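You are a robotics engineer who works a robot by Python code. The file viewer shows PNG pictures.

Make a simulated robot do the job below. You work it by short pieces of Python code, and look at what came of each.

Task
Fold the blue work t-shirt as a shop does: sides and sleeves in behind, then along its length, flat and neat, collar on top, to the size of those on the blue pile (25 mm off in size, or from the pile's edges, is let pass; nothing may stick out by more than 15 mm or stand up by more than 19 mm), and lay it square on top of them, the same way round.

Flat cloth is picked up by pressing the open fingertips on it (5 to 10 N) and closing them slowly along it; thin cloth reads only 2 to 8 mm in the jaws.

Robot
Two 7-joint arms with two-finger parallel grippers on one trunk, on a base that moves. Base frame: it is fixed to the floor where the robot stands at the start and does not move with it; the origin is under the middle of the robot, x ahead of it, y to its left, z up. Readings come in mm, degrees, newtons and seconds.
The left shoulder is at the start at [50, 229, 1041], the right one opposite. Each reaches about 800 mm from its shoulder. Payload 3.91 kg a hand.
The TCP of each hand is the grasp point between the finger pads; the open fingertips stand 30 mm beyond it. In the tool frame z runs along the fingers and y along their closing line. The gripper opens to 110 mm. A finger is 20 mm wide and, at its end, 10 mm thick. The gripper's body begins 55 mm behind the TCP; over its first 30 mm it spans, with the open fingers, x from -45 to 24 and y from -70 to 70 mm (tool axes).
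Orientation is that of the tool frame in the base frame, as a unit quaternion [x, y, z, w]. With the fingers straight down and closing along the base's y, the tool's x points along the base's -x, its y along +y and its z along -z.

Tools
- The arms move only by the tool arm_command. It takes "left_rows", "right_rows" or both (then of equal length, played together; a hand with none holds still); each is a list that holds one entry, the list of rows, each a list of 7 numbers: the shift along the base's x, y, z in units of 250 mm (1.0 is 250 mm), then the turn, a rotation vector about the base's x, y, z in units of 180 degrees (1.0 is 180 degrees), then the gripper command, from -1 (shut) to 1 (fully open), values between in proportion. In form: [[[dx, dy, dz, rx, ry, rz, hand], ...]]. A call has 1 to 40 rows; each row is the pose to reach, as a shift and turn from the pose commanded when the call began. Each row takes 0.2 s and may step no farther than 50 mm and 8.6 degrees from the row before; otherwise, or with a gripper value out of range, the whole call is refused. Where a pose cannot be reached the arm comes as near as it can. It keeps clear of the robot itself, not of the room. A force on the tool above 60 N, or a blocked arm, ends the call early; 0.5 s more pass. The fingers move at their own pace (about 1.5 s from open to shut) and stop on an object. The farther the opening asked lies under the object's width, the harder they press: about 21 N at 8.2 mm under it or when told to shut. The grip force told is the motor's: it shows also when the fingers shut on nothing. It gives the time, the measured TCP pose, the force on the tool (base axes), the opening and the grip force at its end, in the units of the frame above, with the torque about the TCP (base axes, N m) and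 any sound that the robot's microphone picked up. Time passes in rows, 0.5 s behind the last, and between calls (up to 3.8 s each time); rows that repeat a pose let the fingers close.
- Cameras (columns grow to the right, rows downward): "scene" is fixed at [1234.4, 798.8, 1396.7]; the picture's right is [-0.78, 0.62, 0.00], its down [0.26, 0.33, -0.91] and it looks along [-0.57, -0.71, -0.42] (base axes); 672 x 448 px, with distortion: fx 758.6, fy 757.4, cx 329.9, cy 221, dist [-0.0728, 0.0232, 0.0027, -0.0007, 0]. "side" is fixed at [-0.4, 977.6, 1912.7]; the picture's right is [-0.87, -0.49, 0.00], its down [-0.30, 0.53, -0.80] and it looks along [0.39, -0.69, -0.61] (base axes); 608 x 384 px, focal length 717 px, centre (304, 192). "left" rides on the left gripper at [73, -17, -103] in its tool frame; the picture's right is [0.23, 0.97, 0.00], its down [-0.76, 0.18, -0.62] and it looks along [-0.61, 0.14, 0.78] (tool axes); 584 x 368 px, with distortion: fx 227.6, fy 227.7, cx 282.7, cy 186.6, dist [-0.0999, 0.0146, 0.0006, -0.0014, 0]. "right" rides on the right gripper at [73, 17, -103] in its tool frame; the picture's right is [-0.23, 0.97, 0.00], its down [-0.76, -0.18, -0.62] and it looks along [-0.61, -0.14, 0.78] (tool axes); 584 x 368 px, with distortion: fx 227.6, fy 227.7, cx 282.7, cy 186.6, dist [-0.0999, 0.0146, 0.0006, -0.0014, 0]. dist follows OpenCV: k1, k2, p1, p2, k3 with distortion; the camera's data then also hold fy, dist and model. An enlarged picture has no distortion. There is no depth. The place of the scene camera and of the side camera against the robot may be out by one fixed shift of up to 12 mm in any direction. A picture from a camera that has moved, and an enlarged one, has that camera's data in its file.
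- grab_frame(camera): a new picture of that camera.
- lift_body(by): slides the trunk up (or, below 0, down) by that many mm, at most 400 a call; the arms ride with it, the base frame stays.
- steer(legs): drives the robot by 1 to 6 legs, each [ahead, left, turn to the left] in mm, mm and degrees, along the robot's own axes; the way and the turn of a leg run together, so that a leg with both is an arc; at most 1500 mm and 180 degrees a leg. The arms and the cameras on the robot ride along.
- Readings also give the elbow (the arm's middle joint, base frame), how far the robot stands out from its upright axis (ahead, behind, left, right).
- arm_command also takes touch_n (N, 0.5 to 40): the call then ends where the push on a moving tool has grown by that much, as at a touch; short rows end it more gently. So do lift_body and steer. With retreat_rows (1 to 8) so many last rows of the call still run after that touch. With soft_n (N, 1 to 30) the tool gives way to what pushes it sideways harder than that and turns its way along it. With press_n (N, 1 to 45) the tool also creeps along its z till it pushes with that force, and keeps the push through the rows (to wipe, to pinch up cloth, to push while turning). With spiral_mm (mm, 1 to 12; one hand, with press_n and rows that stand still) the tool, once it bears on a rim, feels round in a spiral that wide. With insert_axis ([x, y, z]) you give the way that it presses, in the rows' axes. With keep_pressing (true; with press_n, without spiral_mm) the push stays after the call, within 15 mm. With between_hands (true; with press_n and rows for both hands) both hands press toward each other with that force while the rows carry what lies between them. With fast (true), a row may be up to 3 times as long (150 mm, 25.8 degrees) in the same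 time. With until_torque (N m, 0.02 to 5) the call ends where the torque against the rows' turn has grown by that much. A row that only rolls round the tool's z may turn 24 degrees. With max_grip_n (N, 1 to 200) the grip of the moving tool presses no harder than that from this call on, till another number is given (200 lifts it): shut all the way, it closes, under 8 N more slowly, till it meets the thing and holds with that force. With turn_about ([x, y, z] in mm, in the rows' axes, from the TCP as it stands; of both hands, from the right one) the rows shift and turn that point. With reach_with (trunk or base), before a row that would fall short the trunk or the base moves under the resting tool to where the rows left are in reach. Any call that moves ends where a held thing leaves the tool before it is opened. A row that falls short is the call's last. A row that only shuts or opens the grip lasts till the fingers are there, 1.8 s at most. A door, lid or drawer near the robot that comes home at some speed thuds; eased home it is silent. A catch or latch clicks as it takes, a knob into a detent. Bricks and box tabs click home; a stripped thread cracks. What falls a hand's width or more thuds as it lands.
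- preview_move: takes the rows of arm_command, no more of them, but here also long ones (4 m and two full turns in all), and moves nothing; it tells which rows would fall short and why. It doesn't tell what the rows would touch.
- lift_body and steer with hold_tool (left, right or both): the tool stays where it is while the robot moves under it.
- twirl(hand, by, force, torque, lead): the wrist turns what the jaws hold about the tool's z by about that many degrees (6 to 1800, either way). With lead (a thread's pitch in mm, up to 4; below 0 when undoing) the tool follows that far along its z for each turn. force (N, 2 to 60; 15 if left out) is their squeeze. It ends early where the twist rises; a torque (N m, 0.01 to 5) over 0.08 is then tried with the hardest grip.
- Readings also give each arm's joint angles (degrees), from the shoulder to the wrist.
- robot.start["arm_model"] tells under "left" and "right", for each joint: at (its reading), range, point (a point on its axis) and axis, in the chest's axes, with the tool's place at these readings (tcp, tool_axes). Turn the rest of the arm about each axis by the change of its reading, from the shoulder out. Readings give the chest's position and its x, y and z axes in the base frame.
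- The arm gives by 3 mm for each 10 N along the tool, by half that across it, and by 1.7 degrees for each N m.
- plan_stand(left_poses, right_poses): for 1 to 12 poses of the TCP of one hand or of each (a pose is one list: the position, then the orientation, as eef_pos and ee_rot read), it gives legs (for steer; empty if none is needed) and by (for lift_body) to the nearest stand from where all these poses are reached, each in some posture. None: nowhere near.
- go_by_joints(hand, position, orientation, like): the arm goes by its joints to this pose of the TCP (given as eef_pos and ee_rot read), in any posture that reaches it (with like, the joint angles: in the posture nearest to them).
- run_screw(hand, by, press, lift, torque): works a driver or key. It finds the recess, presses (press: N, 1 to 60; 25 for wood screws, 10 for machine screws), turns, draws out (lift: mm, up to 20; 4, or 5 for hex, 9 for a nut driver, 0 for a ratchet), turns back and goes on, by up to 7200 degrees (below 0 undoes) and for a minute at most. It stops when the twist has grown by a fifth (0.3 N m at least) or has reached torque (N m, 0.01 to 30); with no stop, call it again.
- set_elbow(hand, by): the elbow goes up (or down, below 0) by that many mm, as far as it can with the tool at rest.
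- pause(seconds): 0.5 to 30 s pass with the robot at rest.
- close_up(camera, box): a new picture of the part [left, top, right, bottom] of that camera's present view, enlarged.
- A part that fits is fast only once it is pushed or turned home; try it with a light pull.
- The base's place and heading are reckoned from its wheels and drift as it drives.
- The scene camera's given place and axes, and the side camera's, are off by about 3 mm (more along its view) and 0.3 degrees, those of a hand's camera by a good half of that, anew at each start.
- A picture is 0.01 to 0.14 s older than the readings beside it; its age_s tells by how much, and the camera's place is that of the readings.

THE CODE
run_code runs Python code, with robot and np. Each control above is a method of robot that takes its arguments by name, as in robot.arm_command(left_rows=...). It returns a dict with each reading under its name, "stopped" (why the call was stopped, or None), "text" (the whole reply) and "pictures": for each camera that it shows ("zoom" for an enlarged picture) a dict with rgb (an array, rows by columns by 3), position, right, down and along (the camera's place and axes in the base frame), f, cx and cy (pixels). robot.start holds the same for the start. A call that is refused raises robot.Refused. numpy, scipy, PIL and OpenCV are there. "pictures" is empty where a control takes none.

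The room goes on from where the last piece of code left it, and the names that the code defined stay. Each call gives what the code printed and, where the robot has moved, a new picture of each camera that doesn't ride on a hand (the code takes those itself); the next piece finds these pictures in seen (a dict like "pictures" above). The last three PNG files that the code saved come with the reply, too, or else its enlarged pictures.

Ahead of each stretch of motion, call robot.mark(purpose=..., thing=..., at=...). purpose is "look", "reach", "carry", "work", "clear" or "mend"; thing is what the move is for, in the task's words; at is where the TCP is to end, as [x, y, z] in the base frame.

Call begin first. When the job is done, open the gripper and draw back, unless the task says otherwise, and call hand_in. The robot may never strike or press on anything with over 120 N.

Request:
begin()

```text
The code runs in /workdir/runs/start0.
time: 0.0
left_eef_pos: [529.1, 232.2, 1043.2]
left_ee_rot: [-0.005, 1.0, -0.001, 0.002]
left_contact_force: [0.0, 0.0, 0.0]
left_ft_torque: [0.0, 0.0, 0.0]
left_grip_width: 110.0
left_finger_force: 0.0
left_joint angles: [124.8, 33.9, -112.6, 72.4, -62.5, 96.8, -144.9]
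left_elbow: [274.0, 386.1, 1187.1]
right_eef_pos: [380.1, -167.3, 1041.2]
right_ee_rot: [0.0, 1.0, -0.002, -0.004]
right_contact_force: [0.0, 0.0, 0.0]
right_ft_torque: [0.0, 0.0, 0.0]
right_grip_width: 110.0
right_finger_force: 0.1
right_joint angles: [-42.1, 138.6, 67.6, 108.9, -53.6, 90.7, -119.5]
right_elbow: [219.9, -420.0, 1217.1]
trunk travel left (down, up): [-261.0, 242.0]
robot x, y, heading: [-4.2, -0.9, 0.1]
stands out: [580.0, 300.0, 460.0, 490.0]
chest position: [-0.1, -0.1, 1041.1]
chest axes: [[1.0, 0.0, 0.0], [0.0, 1.0, 0.0], [0.0, 0.0, 1.0]]
at 0 s; pictures: scene, side
```

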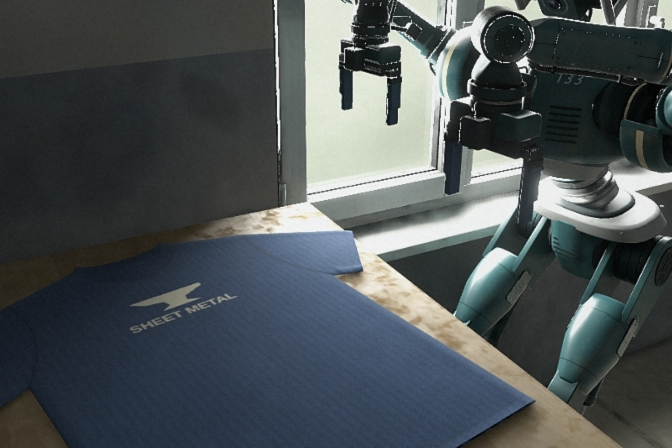

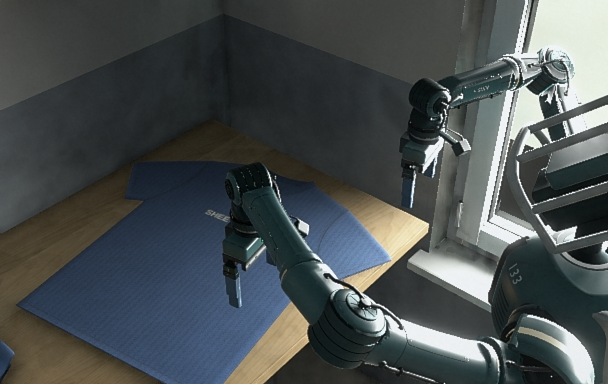

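```python
from PIL import Image
import json
print(robot.start.keys())
for k,p in robot.start['pictures'].items():
    print(k,{a:b for a,b in p.items() if a!='rgb'})
print(robot.start['arm_model'])
L=robot.grab_frame(camera='left'); R=robot.grab_frame(camera='right')
print(L['text'])
pl=L['pictures']['left']; pr=R['pictures']['right']
print({a:b for a,b in pl.items() if a!='rgb'})
Image.fromarray(pl['rgb']).resize((1168,736),Image.LANCZOS).save('l.png')
Image.fromarray(pr['rgb']).resize((1168,736),Image.LANCZOS).save('r.png')
```

```text
dict_keys(['stopped', 'text', 'time', 'left_eef_pos', 'left_ee_rot', 'left_contact_force', 'left_ft_torque', 'left_grip_width', 'left_finger_force', 'left_joint angles', 'left_elbow', 'right_eef_pos', 'right_ee_rot', 'right_contact_force', 'right_ft_torque', 'right_grip_width', 'right_finger_force', 'right_joint angles', 'right_elbow', 'trunk travel left (down, up)', 'robot x, y, heading', 'stands out', 'chest position', 'chest axes', 'pictures', 'arm_model'])
scene {'position': array([1234.4,  798.8, 1396.7]), 'right': array([-0.7825,  0.6226,  0.    ]), 'down': array([ 0.2593,  0.3259, -0.9091]), 'along': array([-0.566 , -0.7114, -0.4165]), 'f': 758.6, 'cx': 329.9, 'cy': 221.0, 'fy': 757.4, 'dist': array([-0.0728,  0.0232,  0.0027, -0.0007,  0.    ]), 'model': 'radial', 'age_s': 0.029}
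right {'position': array([ 308.5, -149.3, 1144.7]), 'right': array([ 0.2255,  0.9742, -0.0034]), 'down': array([ 0.7672, -0.1753,  0.617 ]), 'along': array([ 0.6005, -0.1418, -0.7869]), 'f': 227.6, 'cx': 282.7, 'cy': 186.6, 'fy': 227.7, 'dist': array([-0.0999,  0.0146,  0.0006, -0.0014,  0.    ]), 'model': 'radial', 'age_s': 0.047}
left {'position': array([ 456.6,  214.9, 1145.9]), 'right': array([-2.380e-01,  9.713e-01, -9.000e-04]), 'down': array([0.7587, 0.1865, 0.6242]), 'along': array([ 0.6064,  0.1478, -0.7812]), 'f': 227.6, 'cx': 282.7, 'cy': 186.6, 'fy': 227.7, 'dist': array([-0.0999,  0.0146,  0.0006, -0.0014,  0.    ]), 'model': 'radial', 'age_s': 0.039}
side {'position': array([-4.0000e-01,  9.7760e+02,  1.9127e+03]), 'right': array([-0.8697, -0.4935,  0.    ]), 'down': array([-0.2988,  0.5266, -0.7959]), 'along': array([ 0.3928, -0.6922, -0.6055]), 'f': 716.6, 'cx': 304.0, 'cy': 192.0, 'age_s': 0.024}
{'left': {'at': [124.76, 33.87, -112.56, 72.42, -62.52, 96.81, -144.9], 'range': [[-66.0, 170.0], [-23.0, 147.0], [-147.0, 147.0], [2.0, 144.0], [-164.0, 164.0], [-115.0, 115.0], [-172.0, 172.0]], 'point': [[50.0, 164.6, 0.0], [50.0, 229.0, 0.0], [113.4, 280.8, 44.0], [274.3, 386.4, 146.3], [361.9, 347.7, 167.2], [528.7, 232.9, 192.2], [528.9, 232.8, 137.2]], 'axis': [[0.0, -1.0, 0.0], [-0.5702, 0.0, 0.8215], [-0.6821, -0.5573, -0.4734], [0.3509, 0.3186, -0.8806], [-0.8177, 0.5626, -0.1223], [0.5668, 0.8238, -0.0001], [-0.003, 0.0023, 1.0]], 'slides': [False, False, False, False, False, False, False], 'tcp': [529.3, 232.5, 2.2], 'tool_axes': [[-0.9999, -0.01, -0.003], [-0.01, 0.9999, -0.0023], [0.003, -0.0023, -1.0]]}, 'right': {'at': [-42.14, 138.63, 67.61, 108.94, -53.57, 90.7, -119.47], 'range': [[-66.0, 170.0], [-23.0, 147.0], [-147.0, 147.0], [2.0, 144.0],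 [-164.0, 164.0], [-115.0, 115.0], [-172.0, 172.0]], 'point': [[50.0, -164.6, 0.0], [50.0, -229.0, 0.0], [96.8, -290.5, 51.8], [219.9, -420.0, 176.5], [281.1, -344.4, 188.9], [381.4, -166.7, 190.1], [381.0, -166.9, 135.1]], 'axis': [[0.0, -1.0, 0.0], [-0.7415, 0.0, 0.671], [0.5035, -0.6609, 0.5565], [-0.5167, 0.2858, 0.807], [0.4915, 0.8709, 0.0063], [-0.8709, 0.4914, 0.0041], [-0.0065, -0.0032, -1.0]], 'slides': [False, False, False, False, False, False, False], 'tcp': [380.2, -167.4, 0.1], 'tool_axes': [[-1.0, -0.0007, 0.0065], [-0.0007, 1.0, -0.0032], [-0.0065, -0.0032, -1.0]]}}
taken
{'position': array([ 456.6,  214.9, 1145.9]), 'right': array([-2.380e-01,  9.713e-01, -9.000e-04]), 'down': array([0.7587, 0.1865, 0.6242]), 'along': array([ 0.6064,  0.1478, -0.7812]), 'f': 227.6, 'cx': 282.7, 'cy': 186.6, 'fy': 227.7, 'dist': array([-0.0999,  0.0146,  0.0006, -0.0014,  0.    ]), 'model': 'radial', 'age_s': 0.039}
at 0 s; pictures: l.png, r.png
```

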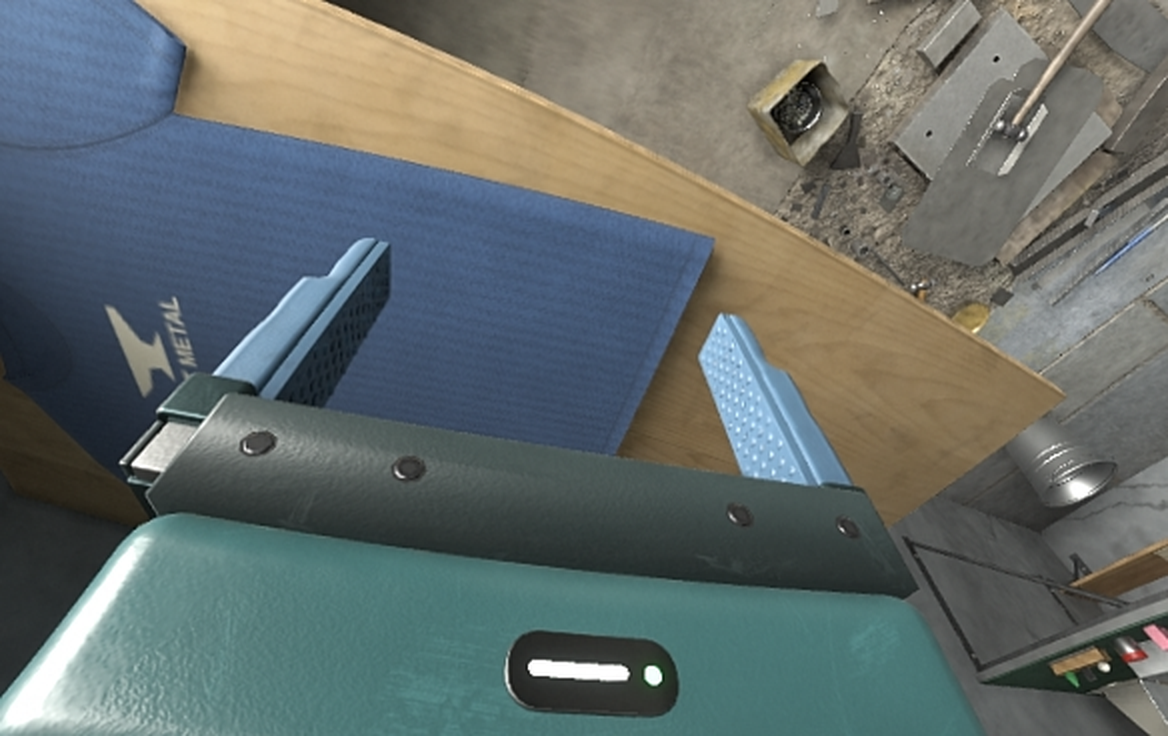

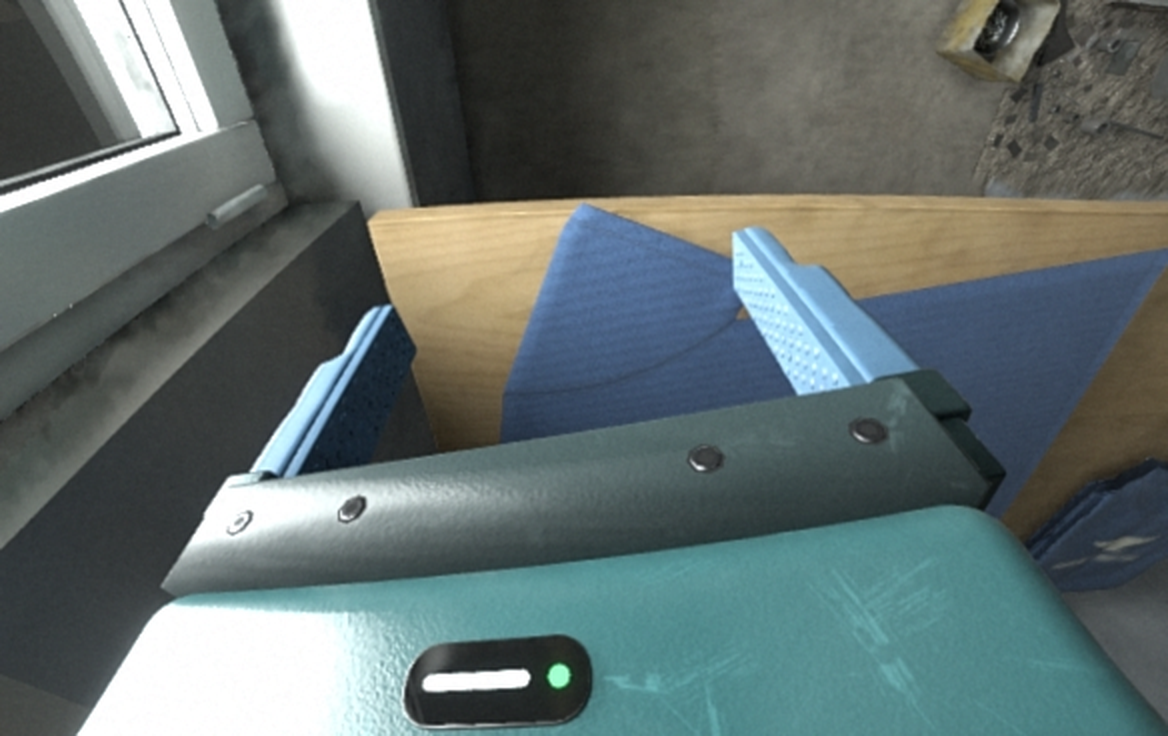

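```python
import cv2
def proj(p,P):
    P=np.atleast_2d(np.array(P,float)); d=P-p['position']
    x=d@p['right']; y=d@p['down']; z=d@p['along']
    x=x/z;y=y/z
    if 'dist' in p and p['dist'] is not None:
        k1,k2,p1,p2,k3=p['dist']; r2=x*x+y*y; r=1+k1*r2+k2*r2**2+k3*r2**3
        x,y=x*r+2*p1*x*y+p2*(r2+2*x*x), y*r+p1*(r2+2*y*y)+2*p2*x*y
    return np.c_[p['f']*x+p['cx'],p.get('fy',p['f'])*y+p['cy']]
def ray(p,uv):
    u,v=uv
    x=(u-p['cx'])/p['f']; y=(v-p['cy'])/p.get('fy',p['f'])
    if 'dist' in p and p['dist'] is not None:
        k1,k2,p1,p2,k3=p['dist']; x0,y0=x,y
        for _ in range(60):
            r2=x*x+y*y; r=1+k1*r2+k2*r2**2+k3*r2**3
            x,y=(x0-(2*p1*x*y+p2*(r2+2*x*x)))/r,(y0-(p1*(r2+2*y*y)+2*p2*x*y))/r
    d=p['along']+x*p['right']+y*p['down']
    return d/np.linalg.norm(d)
def onz(p,uv,z):
    d=ray(p,uv); t=(z-p['position'][2])/d[2]; return p['position']+t*d
def tri(*obs):
    A=np.zeros((3,3));b=np.zeros(3)
    for p,uv in obs:
        d=ray(p,uv);M=np.eye(3)-np.outer(d,d);A+=M;b+=M@p['position']
    X=np.linalg.solve(A,b)
    return X,[np.round(proj(p,X)[0]-uv,1) for p,uv in obs]
S0=robot.start['pictures']
sc=S0['scene']; sd=S0['side']
np.set_printoptions(precision=1,suppress=True,linewidth=160)
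print('hem near', tri((sc,(535,402)),(pr,(583,125))))
print('sleeve near top', tri((sc,(352,231)),(sd,(391,261)),(pr,(292,102))))
print('hem far', tri((sd,(17,305)),(pl,(357,119))))
print('table corner', tri((sc,(309,203)),(sd,(429,223)),(pr,(185,108))))
print('far armpit', tri((sd,(143,201)),(pl,(87,57))))
def zoom(cam,box,name):
    r=robot.close_up(camera=cam,box=box); z=r['pictures']['zoom']; Image.fromarray(z['rgb']).save(name); return z
z1=zoom('side',[0,130,400,384],'z1.png')
z2=zoom('scene',[0,180,400,448],'z2.png')
z3=zoom('right',[484,200,584,310],'z3.png')
print(z1['rgb'].shape,z2['rgb'].shape,z3['rgb'].shape)
print({a:b for a,b in z3.items() if a!='rgb'})
```

```text
hem near (array([556.6, 361.7, 796.9]), [array([ 0.5, -0.1]), array([-0.5,  0.3])])
sleeve near top (array([ 418.5, -161.9,  801.1]), [array([-0.1, -0.9]), array([0.3, 1.3]), array([-0.3,  1.4])])
hem far (array([669.3, 409.2, 981.6]), [array([109.7,  28.9]), array([ 31.9, 140.8])])
table corner (array([ 391.8, -329.1,  796.6]), [array([-0.4, -2.1]), array([0.5, 3.3]), array([-0.5,  3.2])])
far armpit (array([ 328.4,  606.8, 1582.2]), [array([ 35.1, -46.3]), array([-30.7,  -6.7])])
(384, 608, 3) (448, 672, 3) (372, 584, 3)
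{'position': array([ 308.5, -149.3, 1144.7]), 'right': array([ 0.2,  1. , -0. ]), 'down': array([ 0.8, -0.2,  0.6]), 'along': array([ 0.6, -0.1, -0.8]), 'f': 632.4, 'cx': -448.0, 'cy': -40.4, 'age_s': 0.047}
at 0 s; pictures: z1.png, z2.png, z3.png
```

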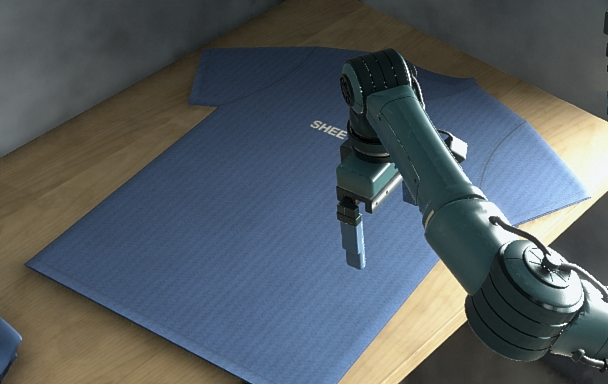

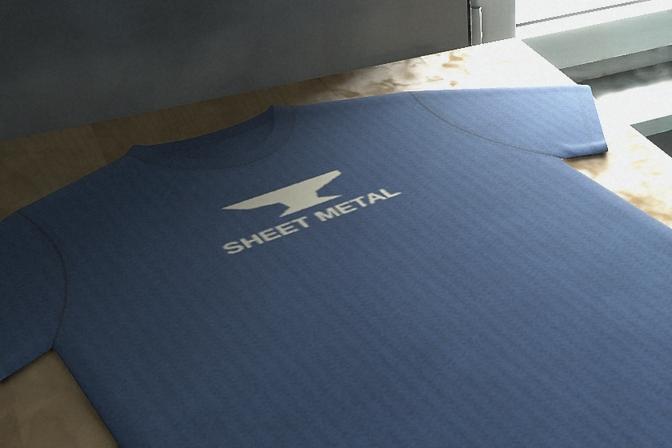

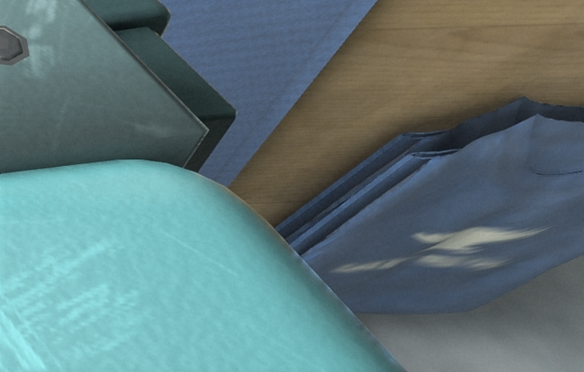

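```python
def ortho(p,z,xr=(300,1400),yr=(-500,1000),s=0.7,grid=100):
    # image: up = +x, left = +y
    H=int((xr[1]-xr[0])*s);W=int((yr[1]-yr[0])*s)
    xs=xr[1]-(np.arange(H)+.5)/s; ys=yr[1]-(np.arange(W)+.5)/s
    X,Y=np.meshgrid(xs,ys,indexing='ij')
    P=np.c_[X.ravel(),Y.ravel(),np.full(X.size,z)]
    uv=proj(p,P); d=P-p['position']; dep=d@p['along']
    rr=np.hypot(d@p['right'],d@p['down'])/np.maximum(dep,1e-6)
    uv[(dep<=0)|(rr>2.6)]=-10
    im=cv2.remap(p['rgb'],uv[:,0].reshape(H,W).astype('f4'),uv[:,1].reshape(H,W).astype('f4'),cv2.INTER_CUBIC)
    im=np.ascontiguousarray(im)
    if grid:
        ov=im.copy()
        for x in range(int(np.ceil(xr[0]/grid)*grid),int(xr[1]),grid):
            r=int((xr[1]-x)*s); cv2.line(ov,(0,r),(W,r),(255,255,0),1); cv2.putText(im,str(x),(2,r-2),0,0.4,(255,255,0),1); cv2.putText(ov,str(x),(2,r-2),0,0.4,(255,255,0),1)
        for y in range(int(np.ceil(yr[0]/grid)*grid),int(yr[1]),grid):
            c=int((yr[1]-y)*s); cv2.line(ov,(c,0),(c,H),(255,255,0),1); cv2.putText(im,str(y),(c+2,12),0,0.4,(255,255,0),1); cv2.putText(ov,str(y),(c+2,12),0,0.4,(255,255,0),1)
        im=cv2.addWeighted(im,0.7,ov,0.3,0)
    return im
def save(im,n): Image.fromarray(im).save(n)
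def gam(im,g=0.7): return (255*(im/255.)**g).astype('u1')
save(gam(ortho(sd,798,xr=(300,1500),yr=(-600,1000))),'o1.png')
save(gam(ortho(sc,798,xr=(300,1500),yr=(-600,1000))),'o2.png')
save(gam(ortho(pr,798,xr=(300,1500),yr=(-600,1000))),'o3.png')
```

```text
at 0 s; pictures: o1.png, o2.png, o3.png
```

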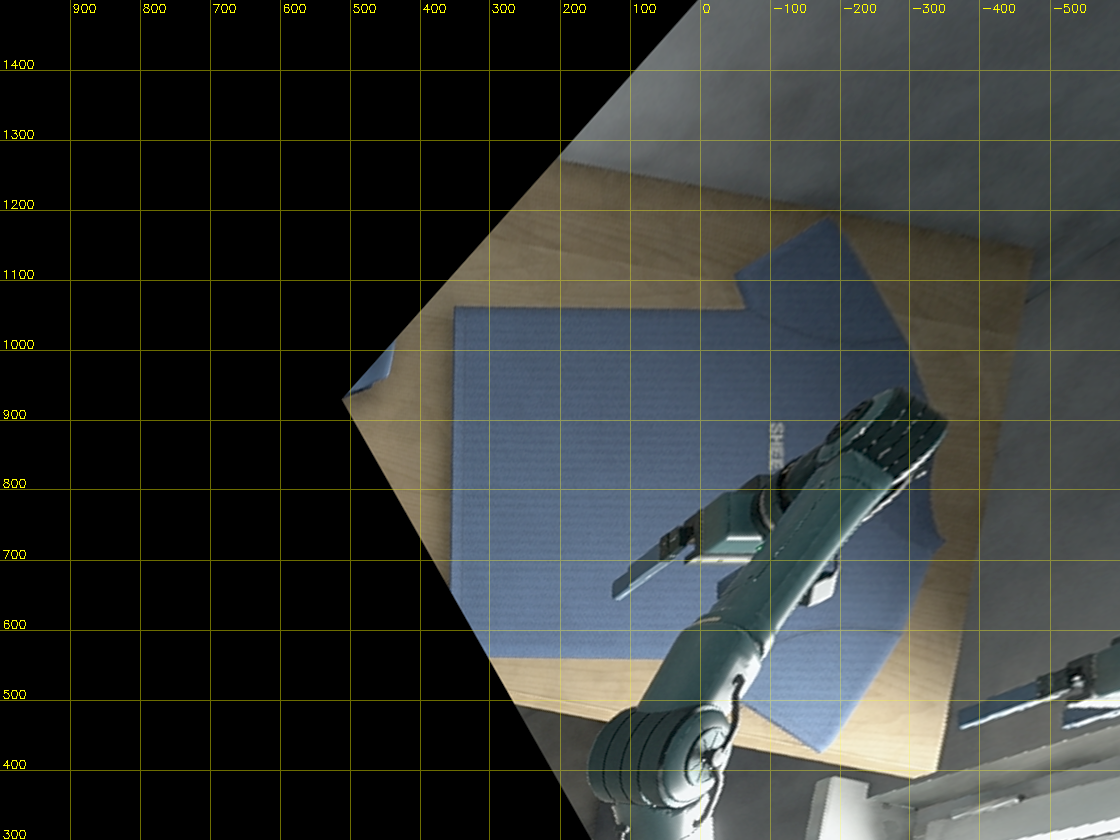

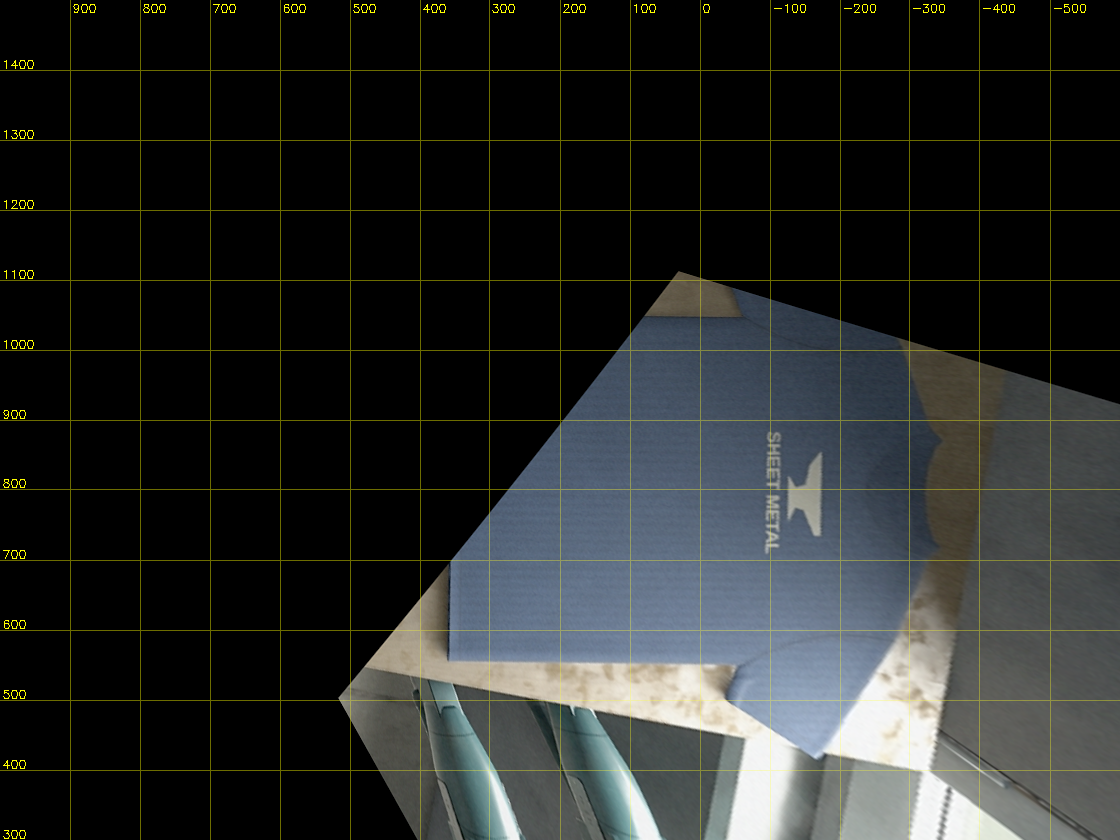

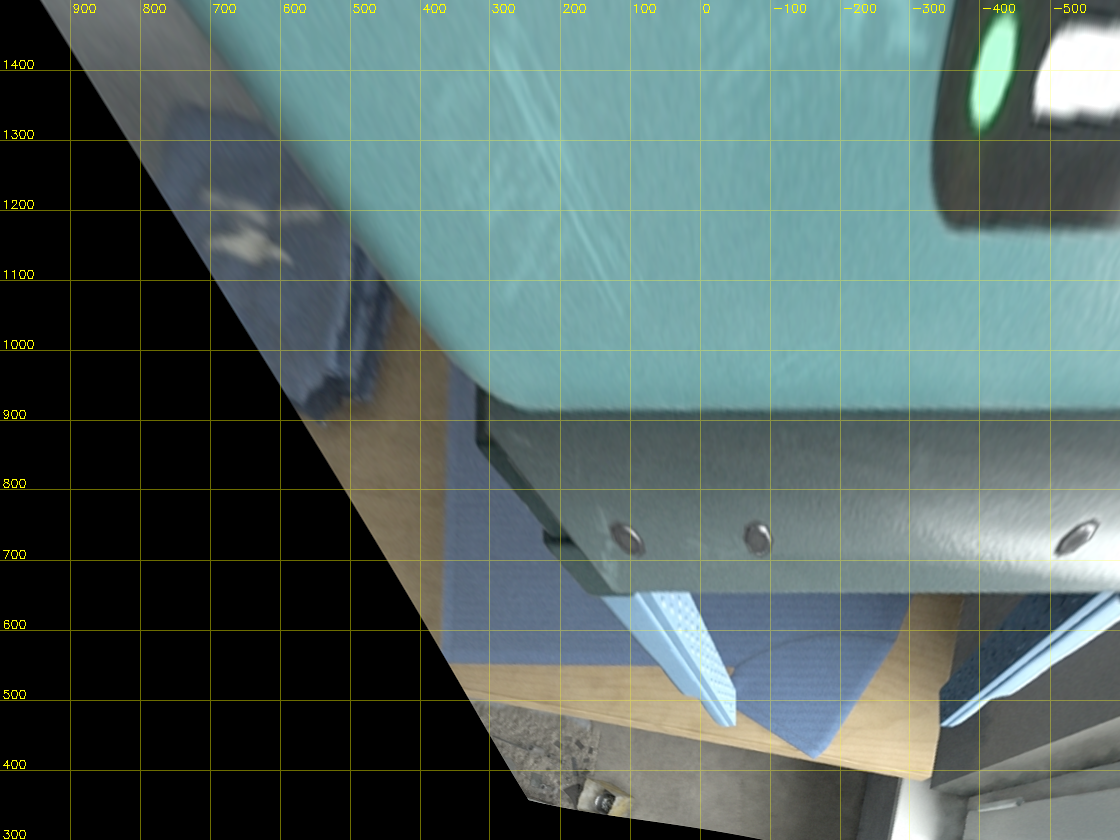

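```python
z1=zoom('scene',[350,150,672,448],'z1.png'); save(gam(z1['rgb'],0.6),'z1.png')
z2=zoom('scene',[60,220,260,350],'z2.png'); save(gam(z2['rgb'],0.6),'z2.png')
save(gam(ortho(pl,798,xr=(300,1500),yr=(-500,1300),s=0.6)),'o3.png')
print('table near-left corner',onz(pl,(532,198),796))
print(onz(pl,(446,262),796), onz(pl,(165,0),796))
```

```text
table near-left corner [620.8 859.2 796. ]
[888.2 814.3 796. ] [470.8  65.6 796. ]
at 0 s; pictures: z1.png, z2.png, o3.png
```

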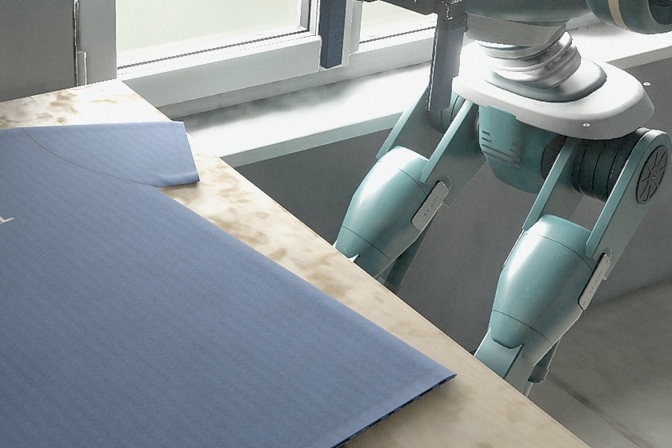

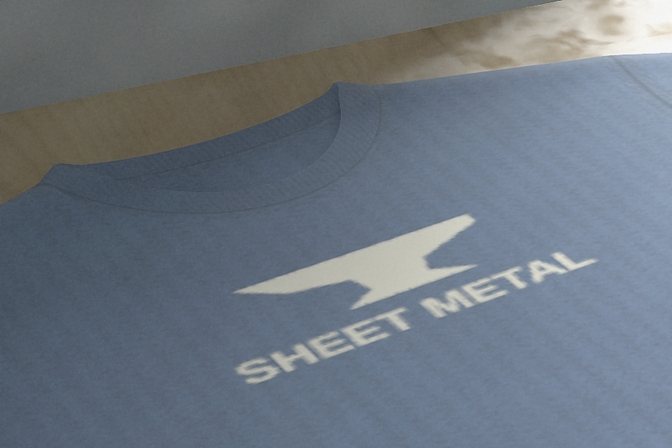

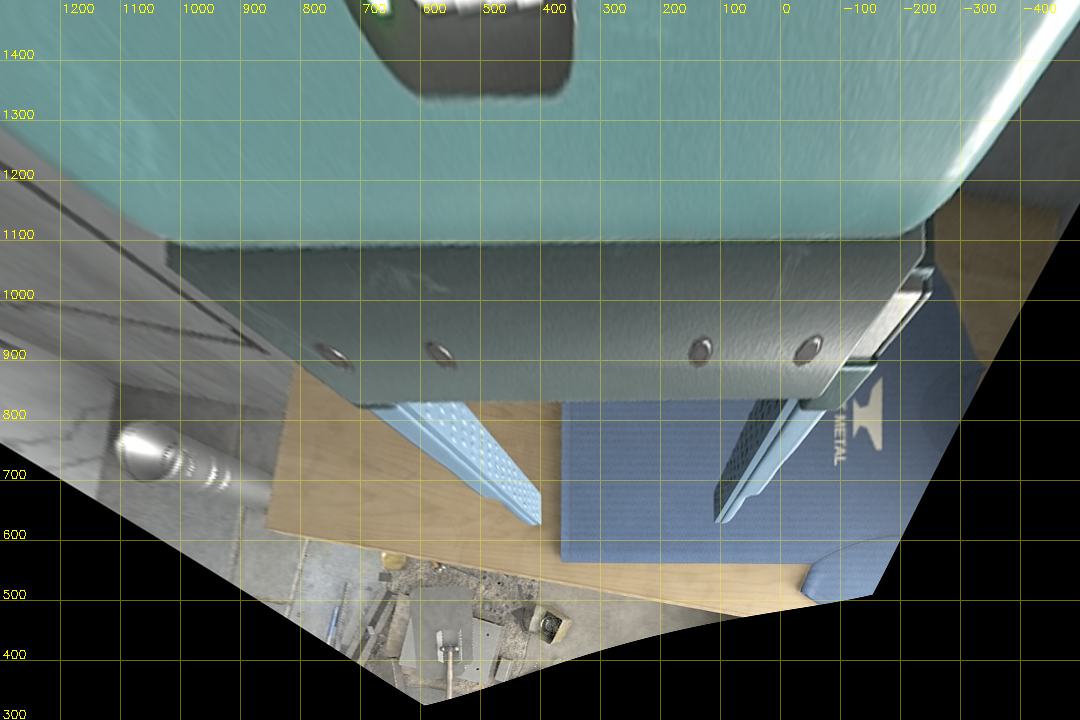

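```python
z1=zoom('scene',[440,373,552,448],'z1.png'); save(gam(z1['rgb'],0.6),'z1.png')
z2=zoom('scene',[280,215,392,290],'z2.png'); save(gam(z2['rgb'],0.6),'z2.png')
z3=zoom('side',[0,290,140,384],'z3.png'); save(gam(z3['rgb'],0.6),'z3.png')
```

```text
at 0 s; pictures: z1.png, z2.png, z3.png
```

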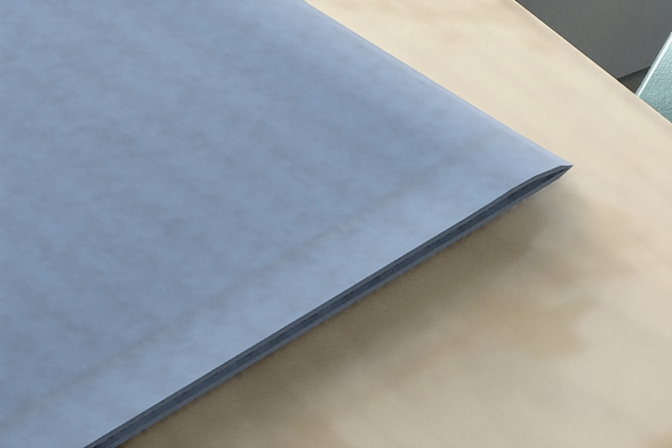

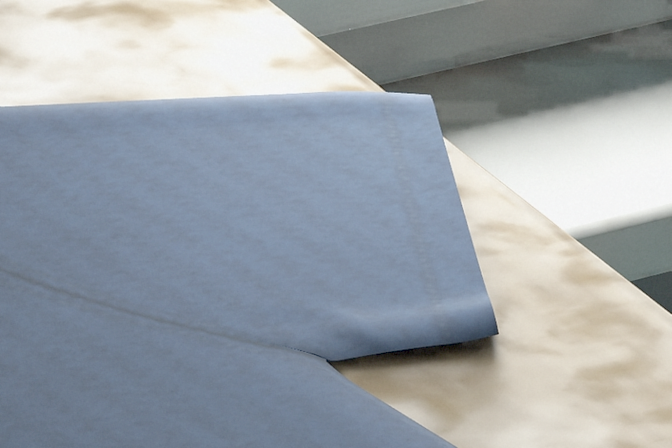

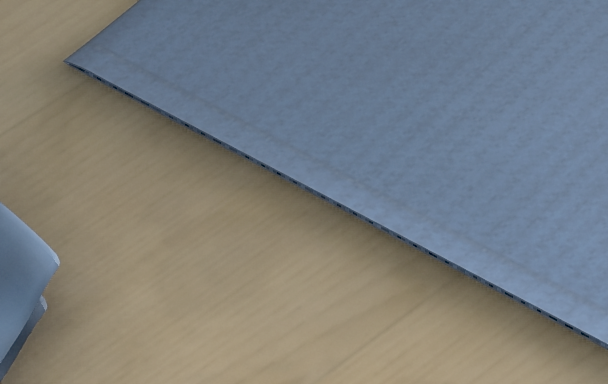

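```python
z1=zoom('side',[330,130,608,384],'z1.png'); save(gam(z1['rgb'],0.5),'z1.png')
save(gam(np.array(Image.fromarray(sd['rgb']).resize((1216,768),Image.LANCZOS)),0.55),'z2.png')
save(gam(np.array(Image.fromarray(sc['rgb']).resize((1344,896),Image.LANCZOS)),0.55),'z3.png')
```

```text
at 0 s; pictures: z1.png, z2.png, z3.png
```

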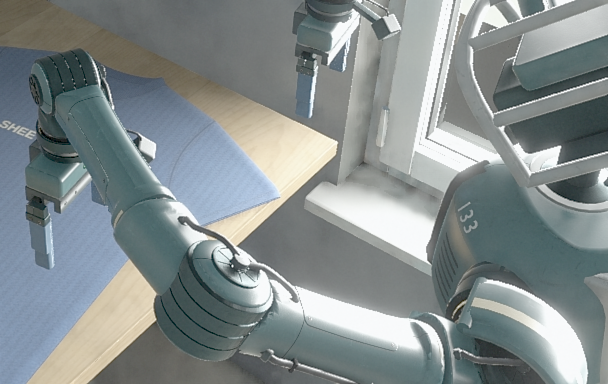

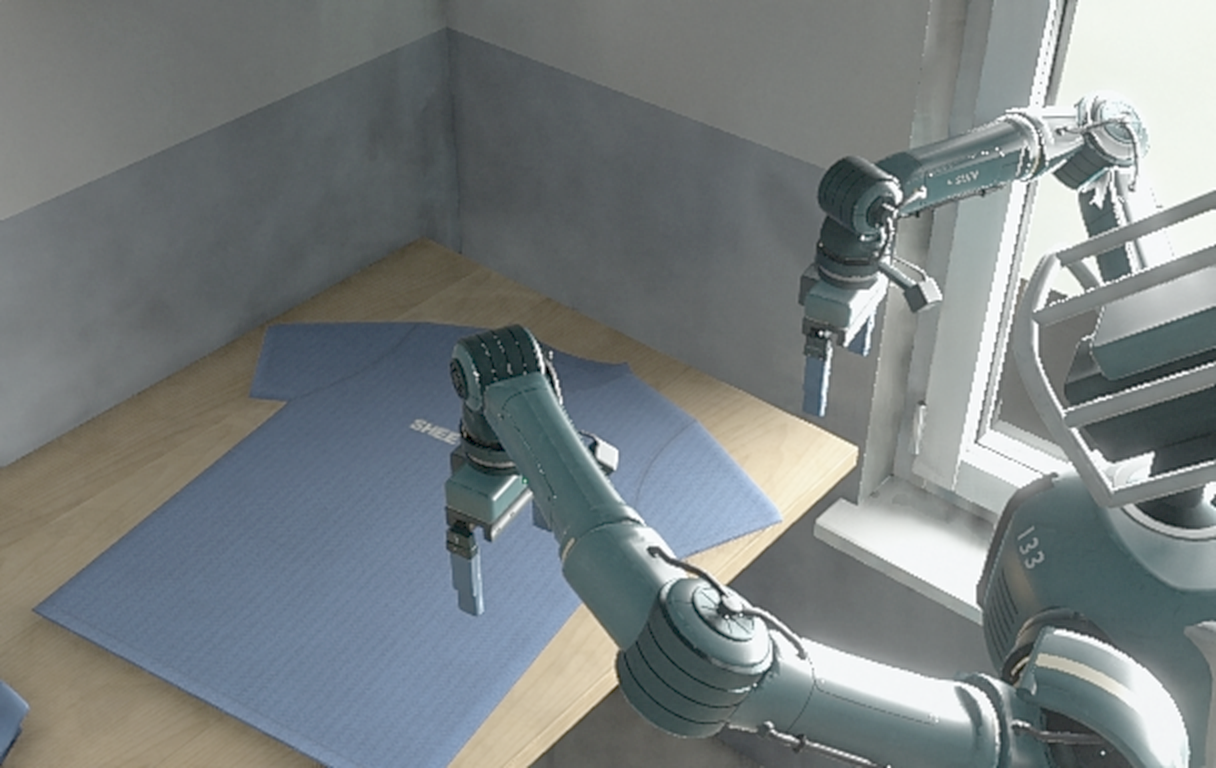

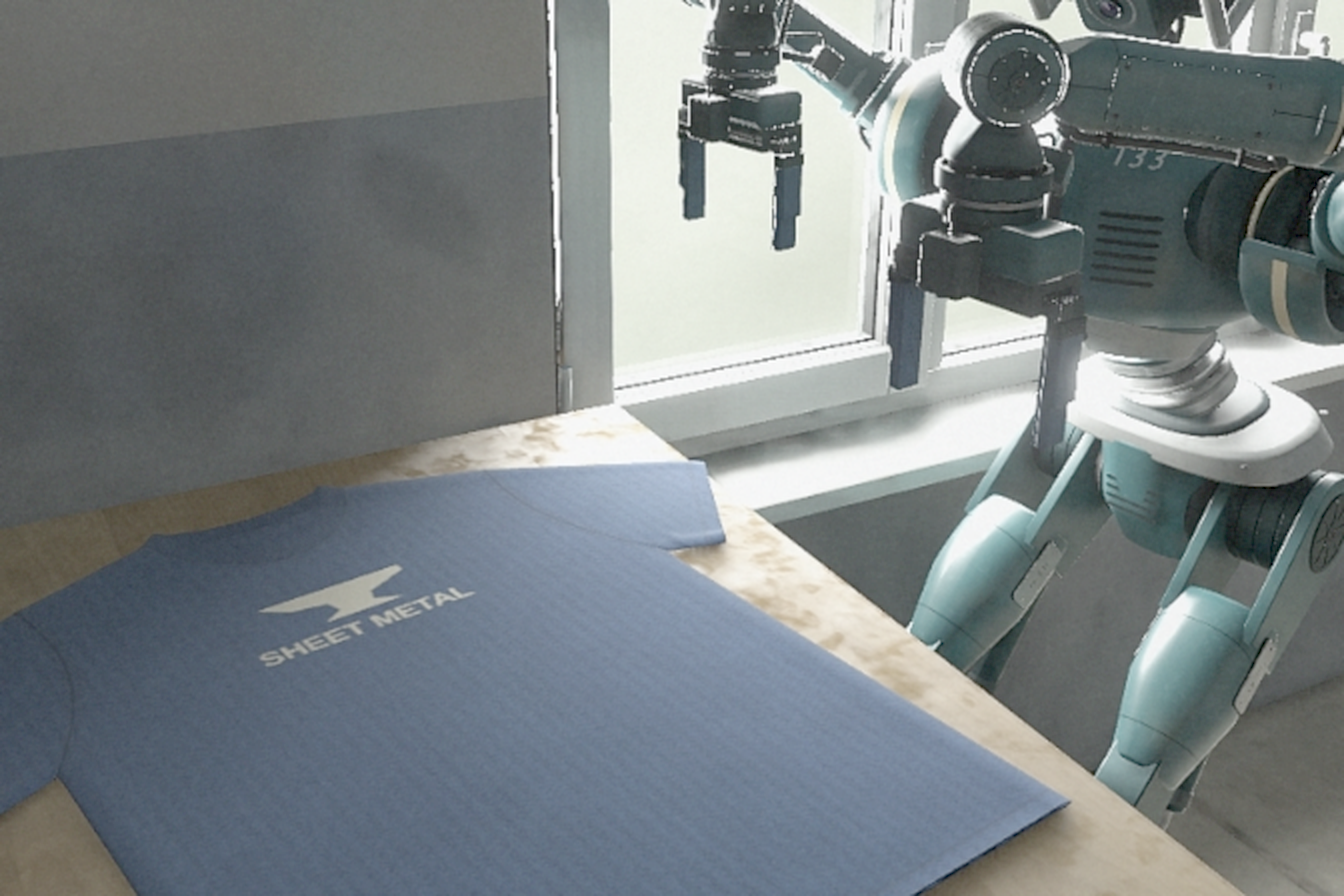

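```python
O=np.array([392.,-329.]); U=np.array([620.8-392,859.2+329]); U/=np.linalg.norm(U); V=np.array([U[1],-U[0]])
print('table angle',np.degrees(np.arctan2(V[1],V[0])))
def uv_(P): P=np.array(P); d=P[:2]-O; return np.array([d@U,d@V]+list(P[2:]))
def xy_(u,v): return O+u*U+v*V
# hinge
X,e=tri((sc,(282.5,190)),(sd,(459.5,213)),(pr,(118,102))); print('hinge',X,uv_(X),e)
X,e=tri((sd,(407,263)),(pr,(180,101))); print('sill corner',X,uv_(X),e)
# paint line on right wall: find u where both cameras agree on z
def onu(p,px,u):
    d=ray(p,px); n=np.r_[U,0]; t=(u-(p['position'][:2]-O)@U)/(d@n); return p['position']+t*d
def onv(p,px,v):
    d=ray(p,px); n=np.r_[V,0]; t=(v-(p['position'][:2]-O)@V)/(d@n); return p['position']+t*d
for u in (0,-100,-200,-300,-400):
    print(u,[uv_(onu(sc,q,u)) for q in [(0,78),(273,48)]],[uv_(onu(sd,q,u)) for q in [(224,13.5),(410,83)]])
for q in [(213,119),(0,234)]: print('far edge',uv_(onz(sd,q,796)))
print('robot',uv_([0,0]))
# robot pelvis
def ony(p,px,y):
    d=ray(p,px); t=(y-p['position'][1])/d[1]; return p['position']+t*d
print('pelvis front',ony(sc,(535,205),-50),ony(sc,(550,220),0),'knee L',ony(sc,(560,385),110),'thigh',ony(sc,(580,310),110),'hip',ony(sc,(660,260),170))
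for n,q in dict(hemfar=(17,305),armpitfar=(143,201),cufffar=(125,198),tipfar=(134,162),necknear=(314,181),tipnear=(391,260)).items(): print(n,onz(sd,q,799))
for n,q in dict(hemnear=(535,401.5),armpit=(334,274),cuff=(363,271.5),tip=(352,231),necknear=(160,243.5),neckfar=(78,267),armpitfar=(29,388.5),shfar=(9,305),shnear=(242,235)).items(): print(n,onz(sc,q,799))
```

```text
table angle -10.899476684194765
hinge [ 357.2 -460.3  763.4] [-135.5   -9.3  763.4] [array([2.7, 2.6]), array([ 0.4, -1.2]), array([-1.2,  3. ])]
sill corner [ 449.9 -451.7  543.4] [-109.5   80.   543.4] [array([9.7, 1.8]), array([6.7, 8.5])]
0 [array([  -0. ,  535.6, 1113.8]), array([  -0. ,   67.9, 1112.5])] [array([   0. ,  672.9, 1152.7]), array([   0. ,   94.4, 1153.7])]
-100 [array([-100. ,  529.4, 1091.5]), array([-100. ,   24.8, 1090.1])] [array([-100. ,  780.9, 1089.8]), array([-100. ,  154.5, 1090.9])]
-200 [array([-200. ,  523.2, 1069.2]), array([-200. ,  -18.3, 1067.6])] [array([-200. ,  888.9, 1026.9]), array([-200. ,  214.6, 1028.1])]
-300 [array([-300. ,  517. , 1046.8]), array([-300. ,  -61.4, 1045.2])] [array([-300. ,  996.9,  964. ]), array([-300. ,  274.8,  965.3])]
-400 [array([-400. ,  510.8, 1024.5]), array([-400. , -104.5, 1022.8])] [array([-400. , 1104.9,  901.2]), array([-400. ,  334.9,  902.5])]
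far edge [ -4.8 758.6 796. ]
far edge [689.8 765.4 796. ]
robot [ 248.9 -447.1]
pelvis front [ 21.8 -50.  783. ] [ 36.4   0.  771.2] knee L [ 87. 110. 455.] thigh [ 57.9 110.  621.9] hip [-110.8  170.   702.4]
hemfar [1056.9  350.7  799. ]
armpitfar [1057.1  -62.3  799. ]
cufffar [1104.9  -49.4  799. ]
tipfar [1190.1 -184.7  799. ]
necknear [ 722.8 -349.9  799. ]
tipnear [ 422.9 -170.6  799. ]
hemnear [559.  362.4 799. ]
armpit [547.1 -54.3 799. ]
cuff [504.2 -31.1 799. ]
tip [ 417.9 -162.2  799. ]
necknear [ 718.8 -335.5  799. ]
neckfar [ 868.9 -341.   799. ]
armpitfar [1047.4  -58.4  799. ]
shfar [1001.3 -287.4  799. ]
shnear [ 585.4 -273.8  799. ]
at 0 s; pictures: none, as the robot has not moved
```

```python
from scipy.spatial.transform import Rotation as Rot, Slerp
from scipy.optimize import least_squares
AM=robot.start['arm_model']
def fk(h,q):
    m=AM[h]; R=np.eye(3); t=np.zeros(3); pts=[]
    for i in range(7):
        p=np.array(m['point'][i]); a=np.array(m['axis'][i]); a=a/np.linalg.norm(a)
        pts.append(R@p+t)
        Ri=Rot.from_rotvec(a*np.radians(q[i]-m['at'][i])).as_matrix()
        t=R@(p-Ri@p)+t; R=R@Ri
    return R@np.array(m['tcp'])+t, R@np.array(m['tool_axes']).T, pts
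def ik(h,p,Rm,q0,w=0.02,elb=None):
    m=AM[h]; lo,hi=np.array(m['range']).T; q0=np.clip(q0,lo+1,hi-1)
    def f(q):
        P,R,pts=fk(h,q)
        r=[P-p, 200*Rot.from_matrix(R@Rm.T).as_rotvec(), w*(q-q0)]
        if elb is not None: r.append(0.02*(pts[3]-elb))
        return np.concatenate(r)
    s=least_squares(f,q0,bounds=(lo+0.5,hi-0.5))
    P,R,pts=fk(h,s.x)
    return s.x,np.linalg.norm(P-p),np.degrees(np.linalg.norm(Rot.from_matrix(R@Rm.T).as_rotvec())),pts
def Rz(a): return Rot.from_euler('z',a,degrees=True).as_matrix()
def Ry(a): return Rot.from_euler('y',a,degrees=True).as_matrix()
def Rx(a): return Rot.from_euler('x',a,degrees=True).as_matrix()
DOWN=np.diag([-1.,1,-1])
r=robot.preview_move(left_rows=[[[0.1,0.4,0,0,0,0.5,1]]],right_rows=[[[0.3,-0.2,-0.5,0,0,-0.5,1]]])
print(r)
print(robot.plan_stand(left_poses=[[678,340,830]+list(Rot.from_matrix(Rz(90)@DOWN).as_quat())],right_poses=[[678,-300,830]+list(Rot.from_matrix(Rz(-90)@DOWN).as_quat())]))
print('elbow uv',uv_(robot.start['right_elbow']))
# window geometry
for n,obs in dict(glasscorner=[(sc,(307,193)),(sd,(489,222)),(pr,(88,66))], sash_hinge_top=[(sc,(282.5,184)),(sd,(460,202))]).items():
    X,e=tri(*obs); print(n,uv_(X),e)
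print('reveal edge',uv_(onu(sc,(275,100),-100)),uv_(onu(sd,(433,200),-100)))
```

```text
{'stopped': None, 'text': 'every row is in reach', 'every row is in reach': '', 'pictures': {}}
{'stopped': None, 'text': 'legs: [[150.0, 0.0, 0.0]]\nby: 0.0', 'legs': [[150.0, 0.0, 0.0]], 'by': 0.0, 'pictures': {}}
elbow uv [-121.9 -151.8 1217.1]
glasscorner [-173.5  -76.2  739.4] [array([-1.7, -1.5]), array([0.2, 0.7]), array([ 1.5, -1.4])]
sash_hinge_top [-139.5   -3.4  786. ] [array([-0.8, -1.1]), array([-0.1,  1.2])]
reveal edge [-100.    23.8  984.8] [-100.    52.5  791.4]
at 0 s; pictures: scene, side
```

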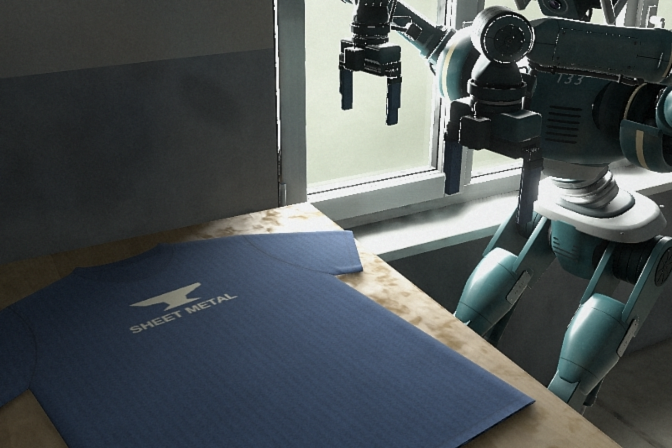

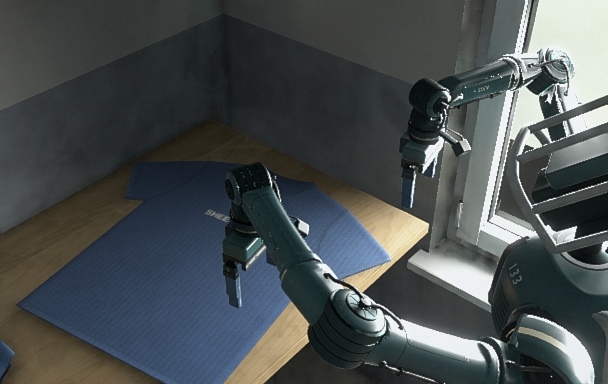

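```python
def check(h,poses,base,q0,verbose=True):
    # base=(x,y,heading,chest z)
    Rb=Rz(base[2]); c=np.array([base[0],base[1],base[3]]); q=np.array(q0,float); out=[]
    for p,Rm in poses:
        q,ep,er,pts=ik(h,Rb.T@(np.array(p)-c),Rb.T@Rm,q)
        el=Rb@pts[3]+c; wr=Rb@pts[5]+c
        if verbose: print(h,np.array(p,float),'err %.1f %.1f'%(ep,er),'q',np.round(q),'elbow uv',np.round(uv_(el)),'d %.0f'%np.linalg.norm(pts[5]-pts[1]))
        out.append((q,ep,er,el))
    return out
RL=Rz(90)@DOWN; RR=Rz(-90)@DOWN
for base in [(250,110,0,1141)]:
    check('left',[((678,340,950),RL),((678,340,826),RL),((678,340,1100),Ry(-20)@RL),((660,340,1360),Ry(-45)@RL),((920,340,1080),Ry(-35)@RL),((660,340,830),Ry(-35)@RL)],base,AM['left']['at'])
    check('right',[((678,-295,950),RR),((678,-295,826),RR),((678,-295,1100),Ry(-20)@RR),((660,-295,1360),Ry(-45)@RR),((920,-295,1080),Ry(-35)@RR),((660,-295,830),Ry(-35)@RR)],base,AM['right']['at'])
```

```text
left [678. 340. 950.] err 0.0 0.0 q [ 120.   47. -129.  111.  -76.   69.  -36.] elbow uv [ 890.  -65. 1242.] d 378
left [678. 340. 826.] err 0.0 0.0 q [ 105.   43. -134.  106.  -88.   55.  -31.] elbow uv [ 879.  -26. 1188.] d 398
left [ 678.  340. 1100.] err 0.0 0.0 q [ 138.   55. -119.  120.  -79.   78.  -31.] elbow uv [ 904. -130. 1278.] d 342
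left [ 660.  340. 1360.] err 0.0 0.0 q [ 159.   49. -105.  101.  -74.   90.  -40.] elbow uv [ 870. -176. 1344.] d 419
left [ 920.  340. 1080.] err 0.0 0.0 q [ 116.   32. -117.   71.  -87.   57.  -50.] elbow uv [ 832.    0. 1250.] d 520
left [660. 340. 830.] err 0.0 0.0 q [  86.   60. -121.  130. -155.   62.    4.] elbow uv [ 925.  -98. 1118.] d 295
right [ 678. -295.  950.] err 0.0 0.0 q [-54. 110.  45. 101. -80.  78. -64.] elbow uv [ -72.   27. 1201.] d 417
right [ 678. -295.  826.] err 0.0 0.0 q [-65. 119.  32.  97. -81.  54. -64.] elbow uv [ -44.   69. 1191.] d 435
right [ 678. -295. 1100.] err 0.0 0.0 q [-31. 102.  51. 110. -84.  87. -62.] elbow uv [ -97.  -23. 1200.] d 385
right [ 660. -295. 1360.] err 0.0 0.0 q [-14. 114.  65.  91. -78.  94. -67.] elbow uv [ -74.  -36. 1278.] d 455
right [ 920. -295. 1080.] err 0.0 0.0 q [-65. 134.  61.  60. -77.  56. -78.] elbow uv [  24.  118. 1229.] d 549
right [ 660. -295.  830.] err 0.0 0.0 q [ -65.   92.   33.  119. -140.   36.  -32.] elbow uv [-110.  -45. 1135.] d 344
at 0 s; pictures: none, as the robot has not moved
```

```python
for base in [(240,190,0,1041)]:
    check('left',[((678,340,1040),RL),((678,340,826),RL),((678,340,1100),Ry(-20)@RL),((600,340,1360),Ry(-45)@RL),((860,340,1080),Ry(-35)@RL),((600,340,830),Ry(-35)@RL)],base,AM['left']['at'])
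    check('right',[((678,-295,950),RR),((678,-295,826),RR),((678,-295,1100),Ry(-20)@RR),((600,-295,1360),Ry(-45)@RR),((860,-295,1080),Ry(-35)@RR),((600,-295,830),Ry(-35)@RR)],base,AM['right']['at'])
def camat(h,p,Rm):
    s=-1 if h=='left' else 1
    c=dict(pl); c['position']=np.array(p)+Rm@np.array([73,17*s,-103.]); c['right']=Rm@np.array([-0.23*s,0.97,0]); c['down']=Rm@np.array([-0.76,-0.18*s,-0.62]); c['along']=Rm@np.array([-0.61,-0.14*s,0.78]); return c
pile=[list(xy_(u,v))+[850] for u,v in [(881,378),(1140,378),(1140,730),(881,730)]]
for p,Rm in [((770,420,1043),DOWN),((740,390,1043),Rz(45)@DOWN),((720,370,1043),Rz(70)@DOWN),((700,350,1043),RL),((720,370,1080),Ry(-20)@Rz(70)@DOWN)]:
    print(proj(camat('left',p,Rm),pile).round().tolist())
```

```text
left [ 678.  340. 1040.] err 0.0 0.0 q [ 145.   27. -131.   96.  -43.   80.  -43.] elbow uv [ 874.  -96. 1265.] d 439
left [678. 340. 826.] err 0.0 0.0 q [ 126.   24. -142.  107.  -62.   51.  -33.] elbow uv [ 873.  -24. 1196.] d 397
left [ 678.  340. 1100.] err 0.0 0.0 q [ 156.   31. -129.  104.  -54.   73.  -37.] elbow uv [ 880. -149. 1287.] d 409
left [ 600.  340. 1360.] err 0.0 0.0 q [ 169.   29. -107.   80.  -61.   96.  -41.] elbow uv [ 856. -211. 1316.] d 493
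left [ 860.  340. 1080.] err 0.0 0.0 q [ 131.   24. -121.   76.  -77.   64.  -43.] elbow uv [ 865.  -40. 1224.] d 507
left [600. 340. 830.] err 4.3 0.8 q [ 109.   41. -124.  143. -133.   76.   22.] elbow uv [ 947.  -46. 1109.] d 229
right [ 678. -295.  950.] err 0.0 0.0 q [-44. 109.  49.  85. -77.  94. -80.] elbow uv [  -0.  -12. 1115.] d 475
right [ 678. -295.  826.] err 0.0 0.0 q [-57. 108.  44.  88. -80.  76. -79.] elbow uv [  -2.   -4. 1087.] d 466
right [ 678. -295. 1100.] err 0.0 0.0 q [-29. 108.  59.  85. -79.  99. -80.] elbow uv [  -8.  -38. 1132.] d 476
right [ 600. -295. 1360.] err 0.0 0.0 q [-10. 124.  69.  59. -78. 107. -88.] elbow uv [  31.  -70. 1226.] d 550
right [ 860. -295. 1080.] err 0.0 0.0 q [-54. 128.  64.  54. -74.  70. -91.] elbow uv [  70.   59. 1154.] d 562
right [ 600. -295.  830.] err 0.0 0.0 q [ -65.   66.   62.  122. -108.   56.  -78.] elbow uv [ -38. -196.  986.] d 330
[[286.0, 189.0], [402.0, 230.0], [316.0, 302.0], [230.0, 284.0]]
[[210.0, 188.0], [270.0, 268.0], [156.0, 289.0], [78.0, 232.0]]
[[159.0, 166.0], [189.0, 260.0], [52.0, 247.0], [-28.0, 157.0]]
[[113.0, 133.0], [118.0, 235.0], [-61.0, 183.0], [-307.0, -10.0]]
[[225.0, 133.0], [236.0, 221.0], [135.0, 185.0], [98.0, 104.0]]
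at 0 s; pictures: none, as the robot has not moved
```

```python
def show(r):
    for k in ['time','stopped','left_eef_pos','right_eef_pos','left_contact_force','right_contact_force','left_grip_width','right_grip_width','left_finger_force','right_finger_force','left_joint angles','right_joint angles','robot x, y, heading','chest position']:
        if k in r: print(k,r[k],end=' | ')
    print('\nelbows uv',uv_(r['left_elbow']),uv_(r['right_elbow']))
    extra=[k for k in r if k not in robot.start and k not in('text',)]
    for k in extra: print('  +',k,r[k])
robot.mark(purpose='reach',thing='blue work t-shirt',at=[739,422,1043])
r=robot.steer(legs=[[210,190,0]]); show(r); last=r
def grab(c): return robot.grab_frame(camera=c)['pictures'][c]
def up(p,n,k=2,g=0.8): save(gam(np.array(Image.fromarray(p['rgb']).resize((p['rgb'].shape[1]*k,p['rgb'].shape[0]*k),Image.LANCZOS)),g),n)
pl1=grab('left'); pr1=grab('right'); up(pl1,'l.png'); up(pr1,'r.png')
```

```text
time 2.5 | stopped None | left_eef_pos [737.7, 416.7, 1043.0] | right_eef_pos [587.2, 17.7, 1041.0] | left_contact_force [-0.2, 0.2, -0.2] | right_contact_force [0.1, 0.0, 0.2] | left_grip_width 110.0 | right_grip_width 110.0 | left_finger_force 0.1 | right_finger_force 0.0 | left_joint angles [124.8, 33.9, -112.6, 72.4, -62.5, 96.8, -144.9] | right_joint angles [-42.1, 138.6, 67.6, 108.9, -53.6, 90.7, -119.5] | robot x, y, heading [205.7, 184.2, -0.1] | chest position [207.6, 186.0, 1041.0] | 
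elbows uv [ 901.2  -80.9 1187. ] [  98.9   15.8 1216.9]
at 2 s; pictures: scene, side, l.png, r.png
```

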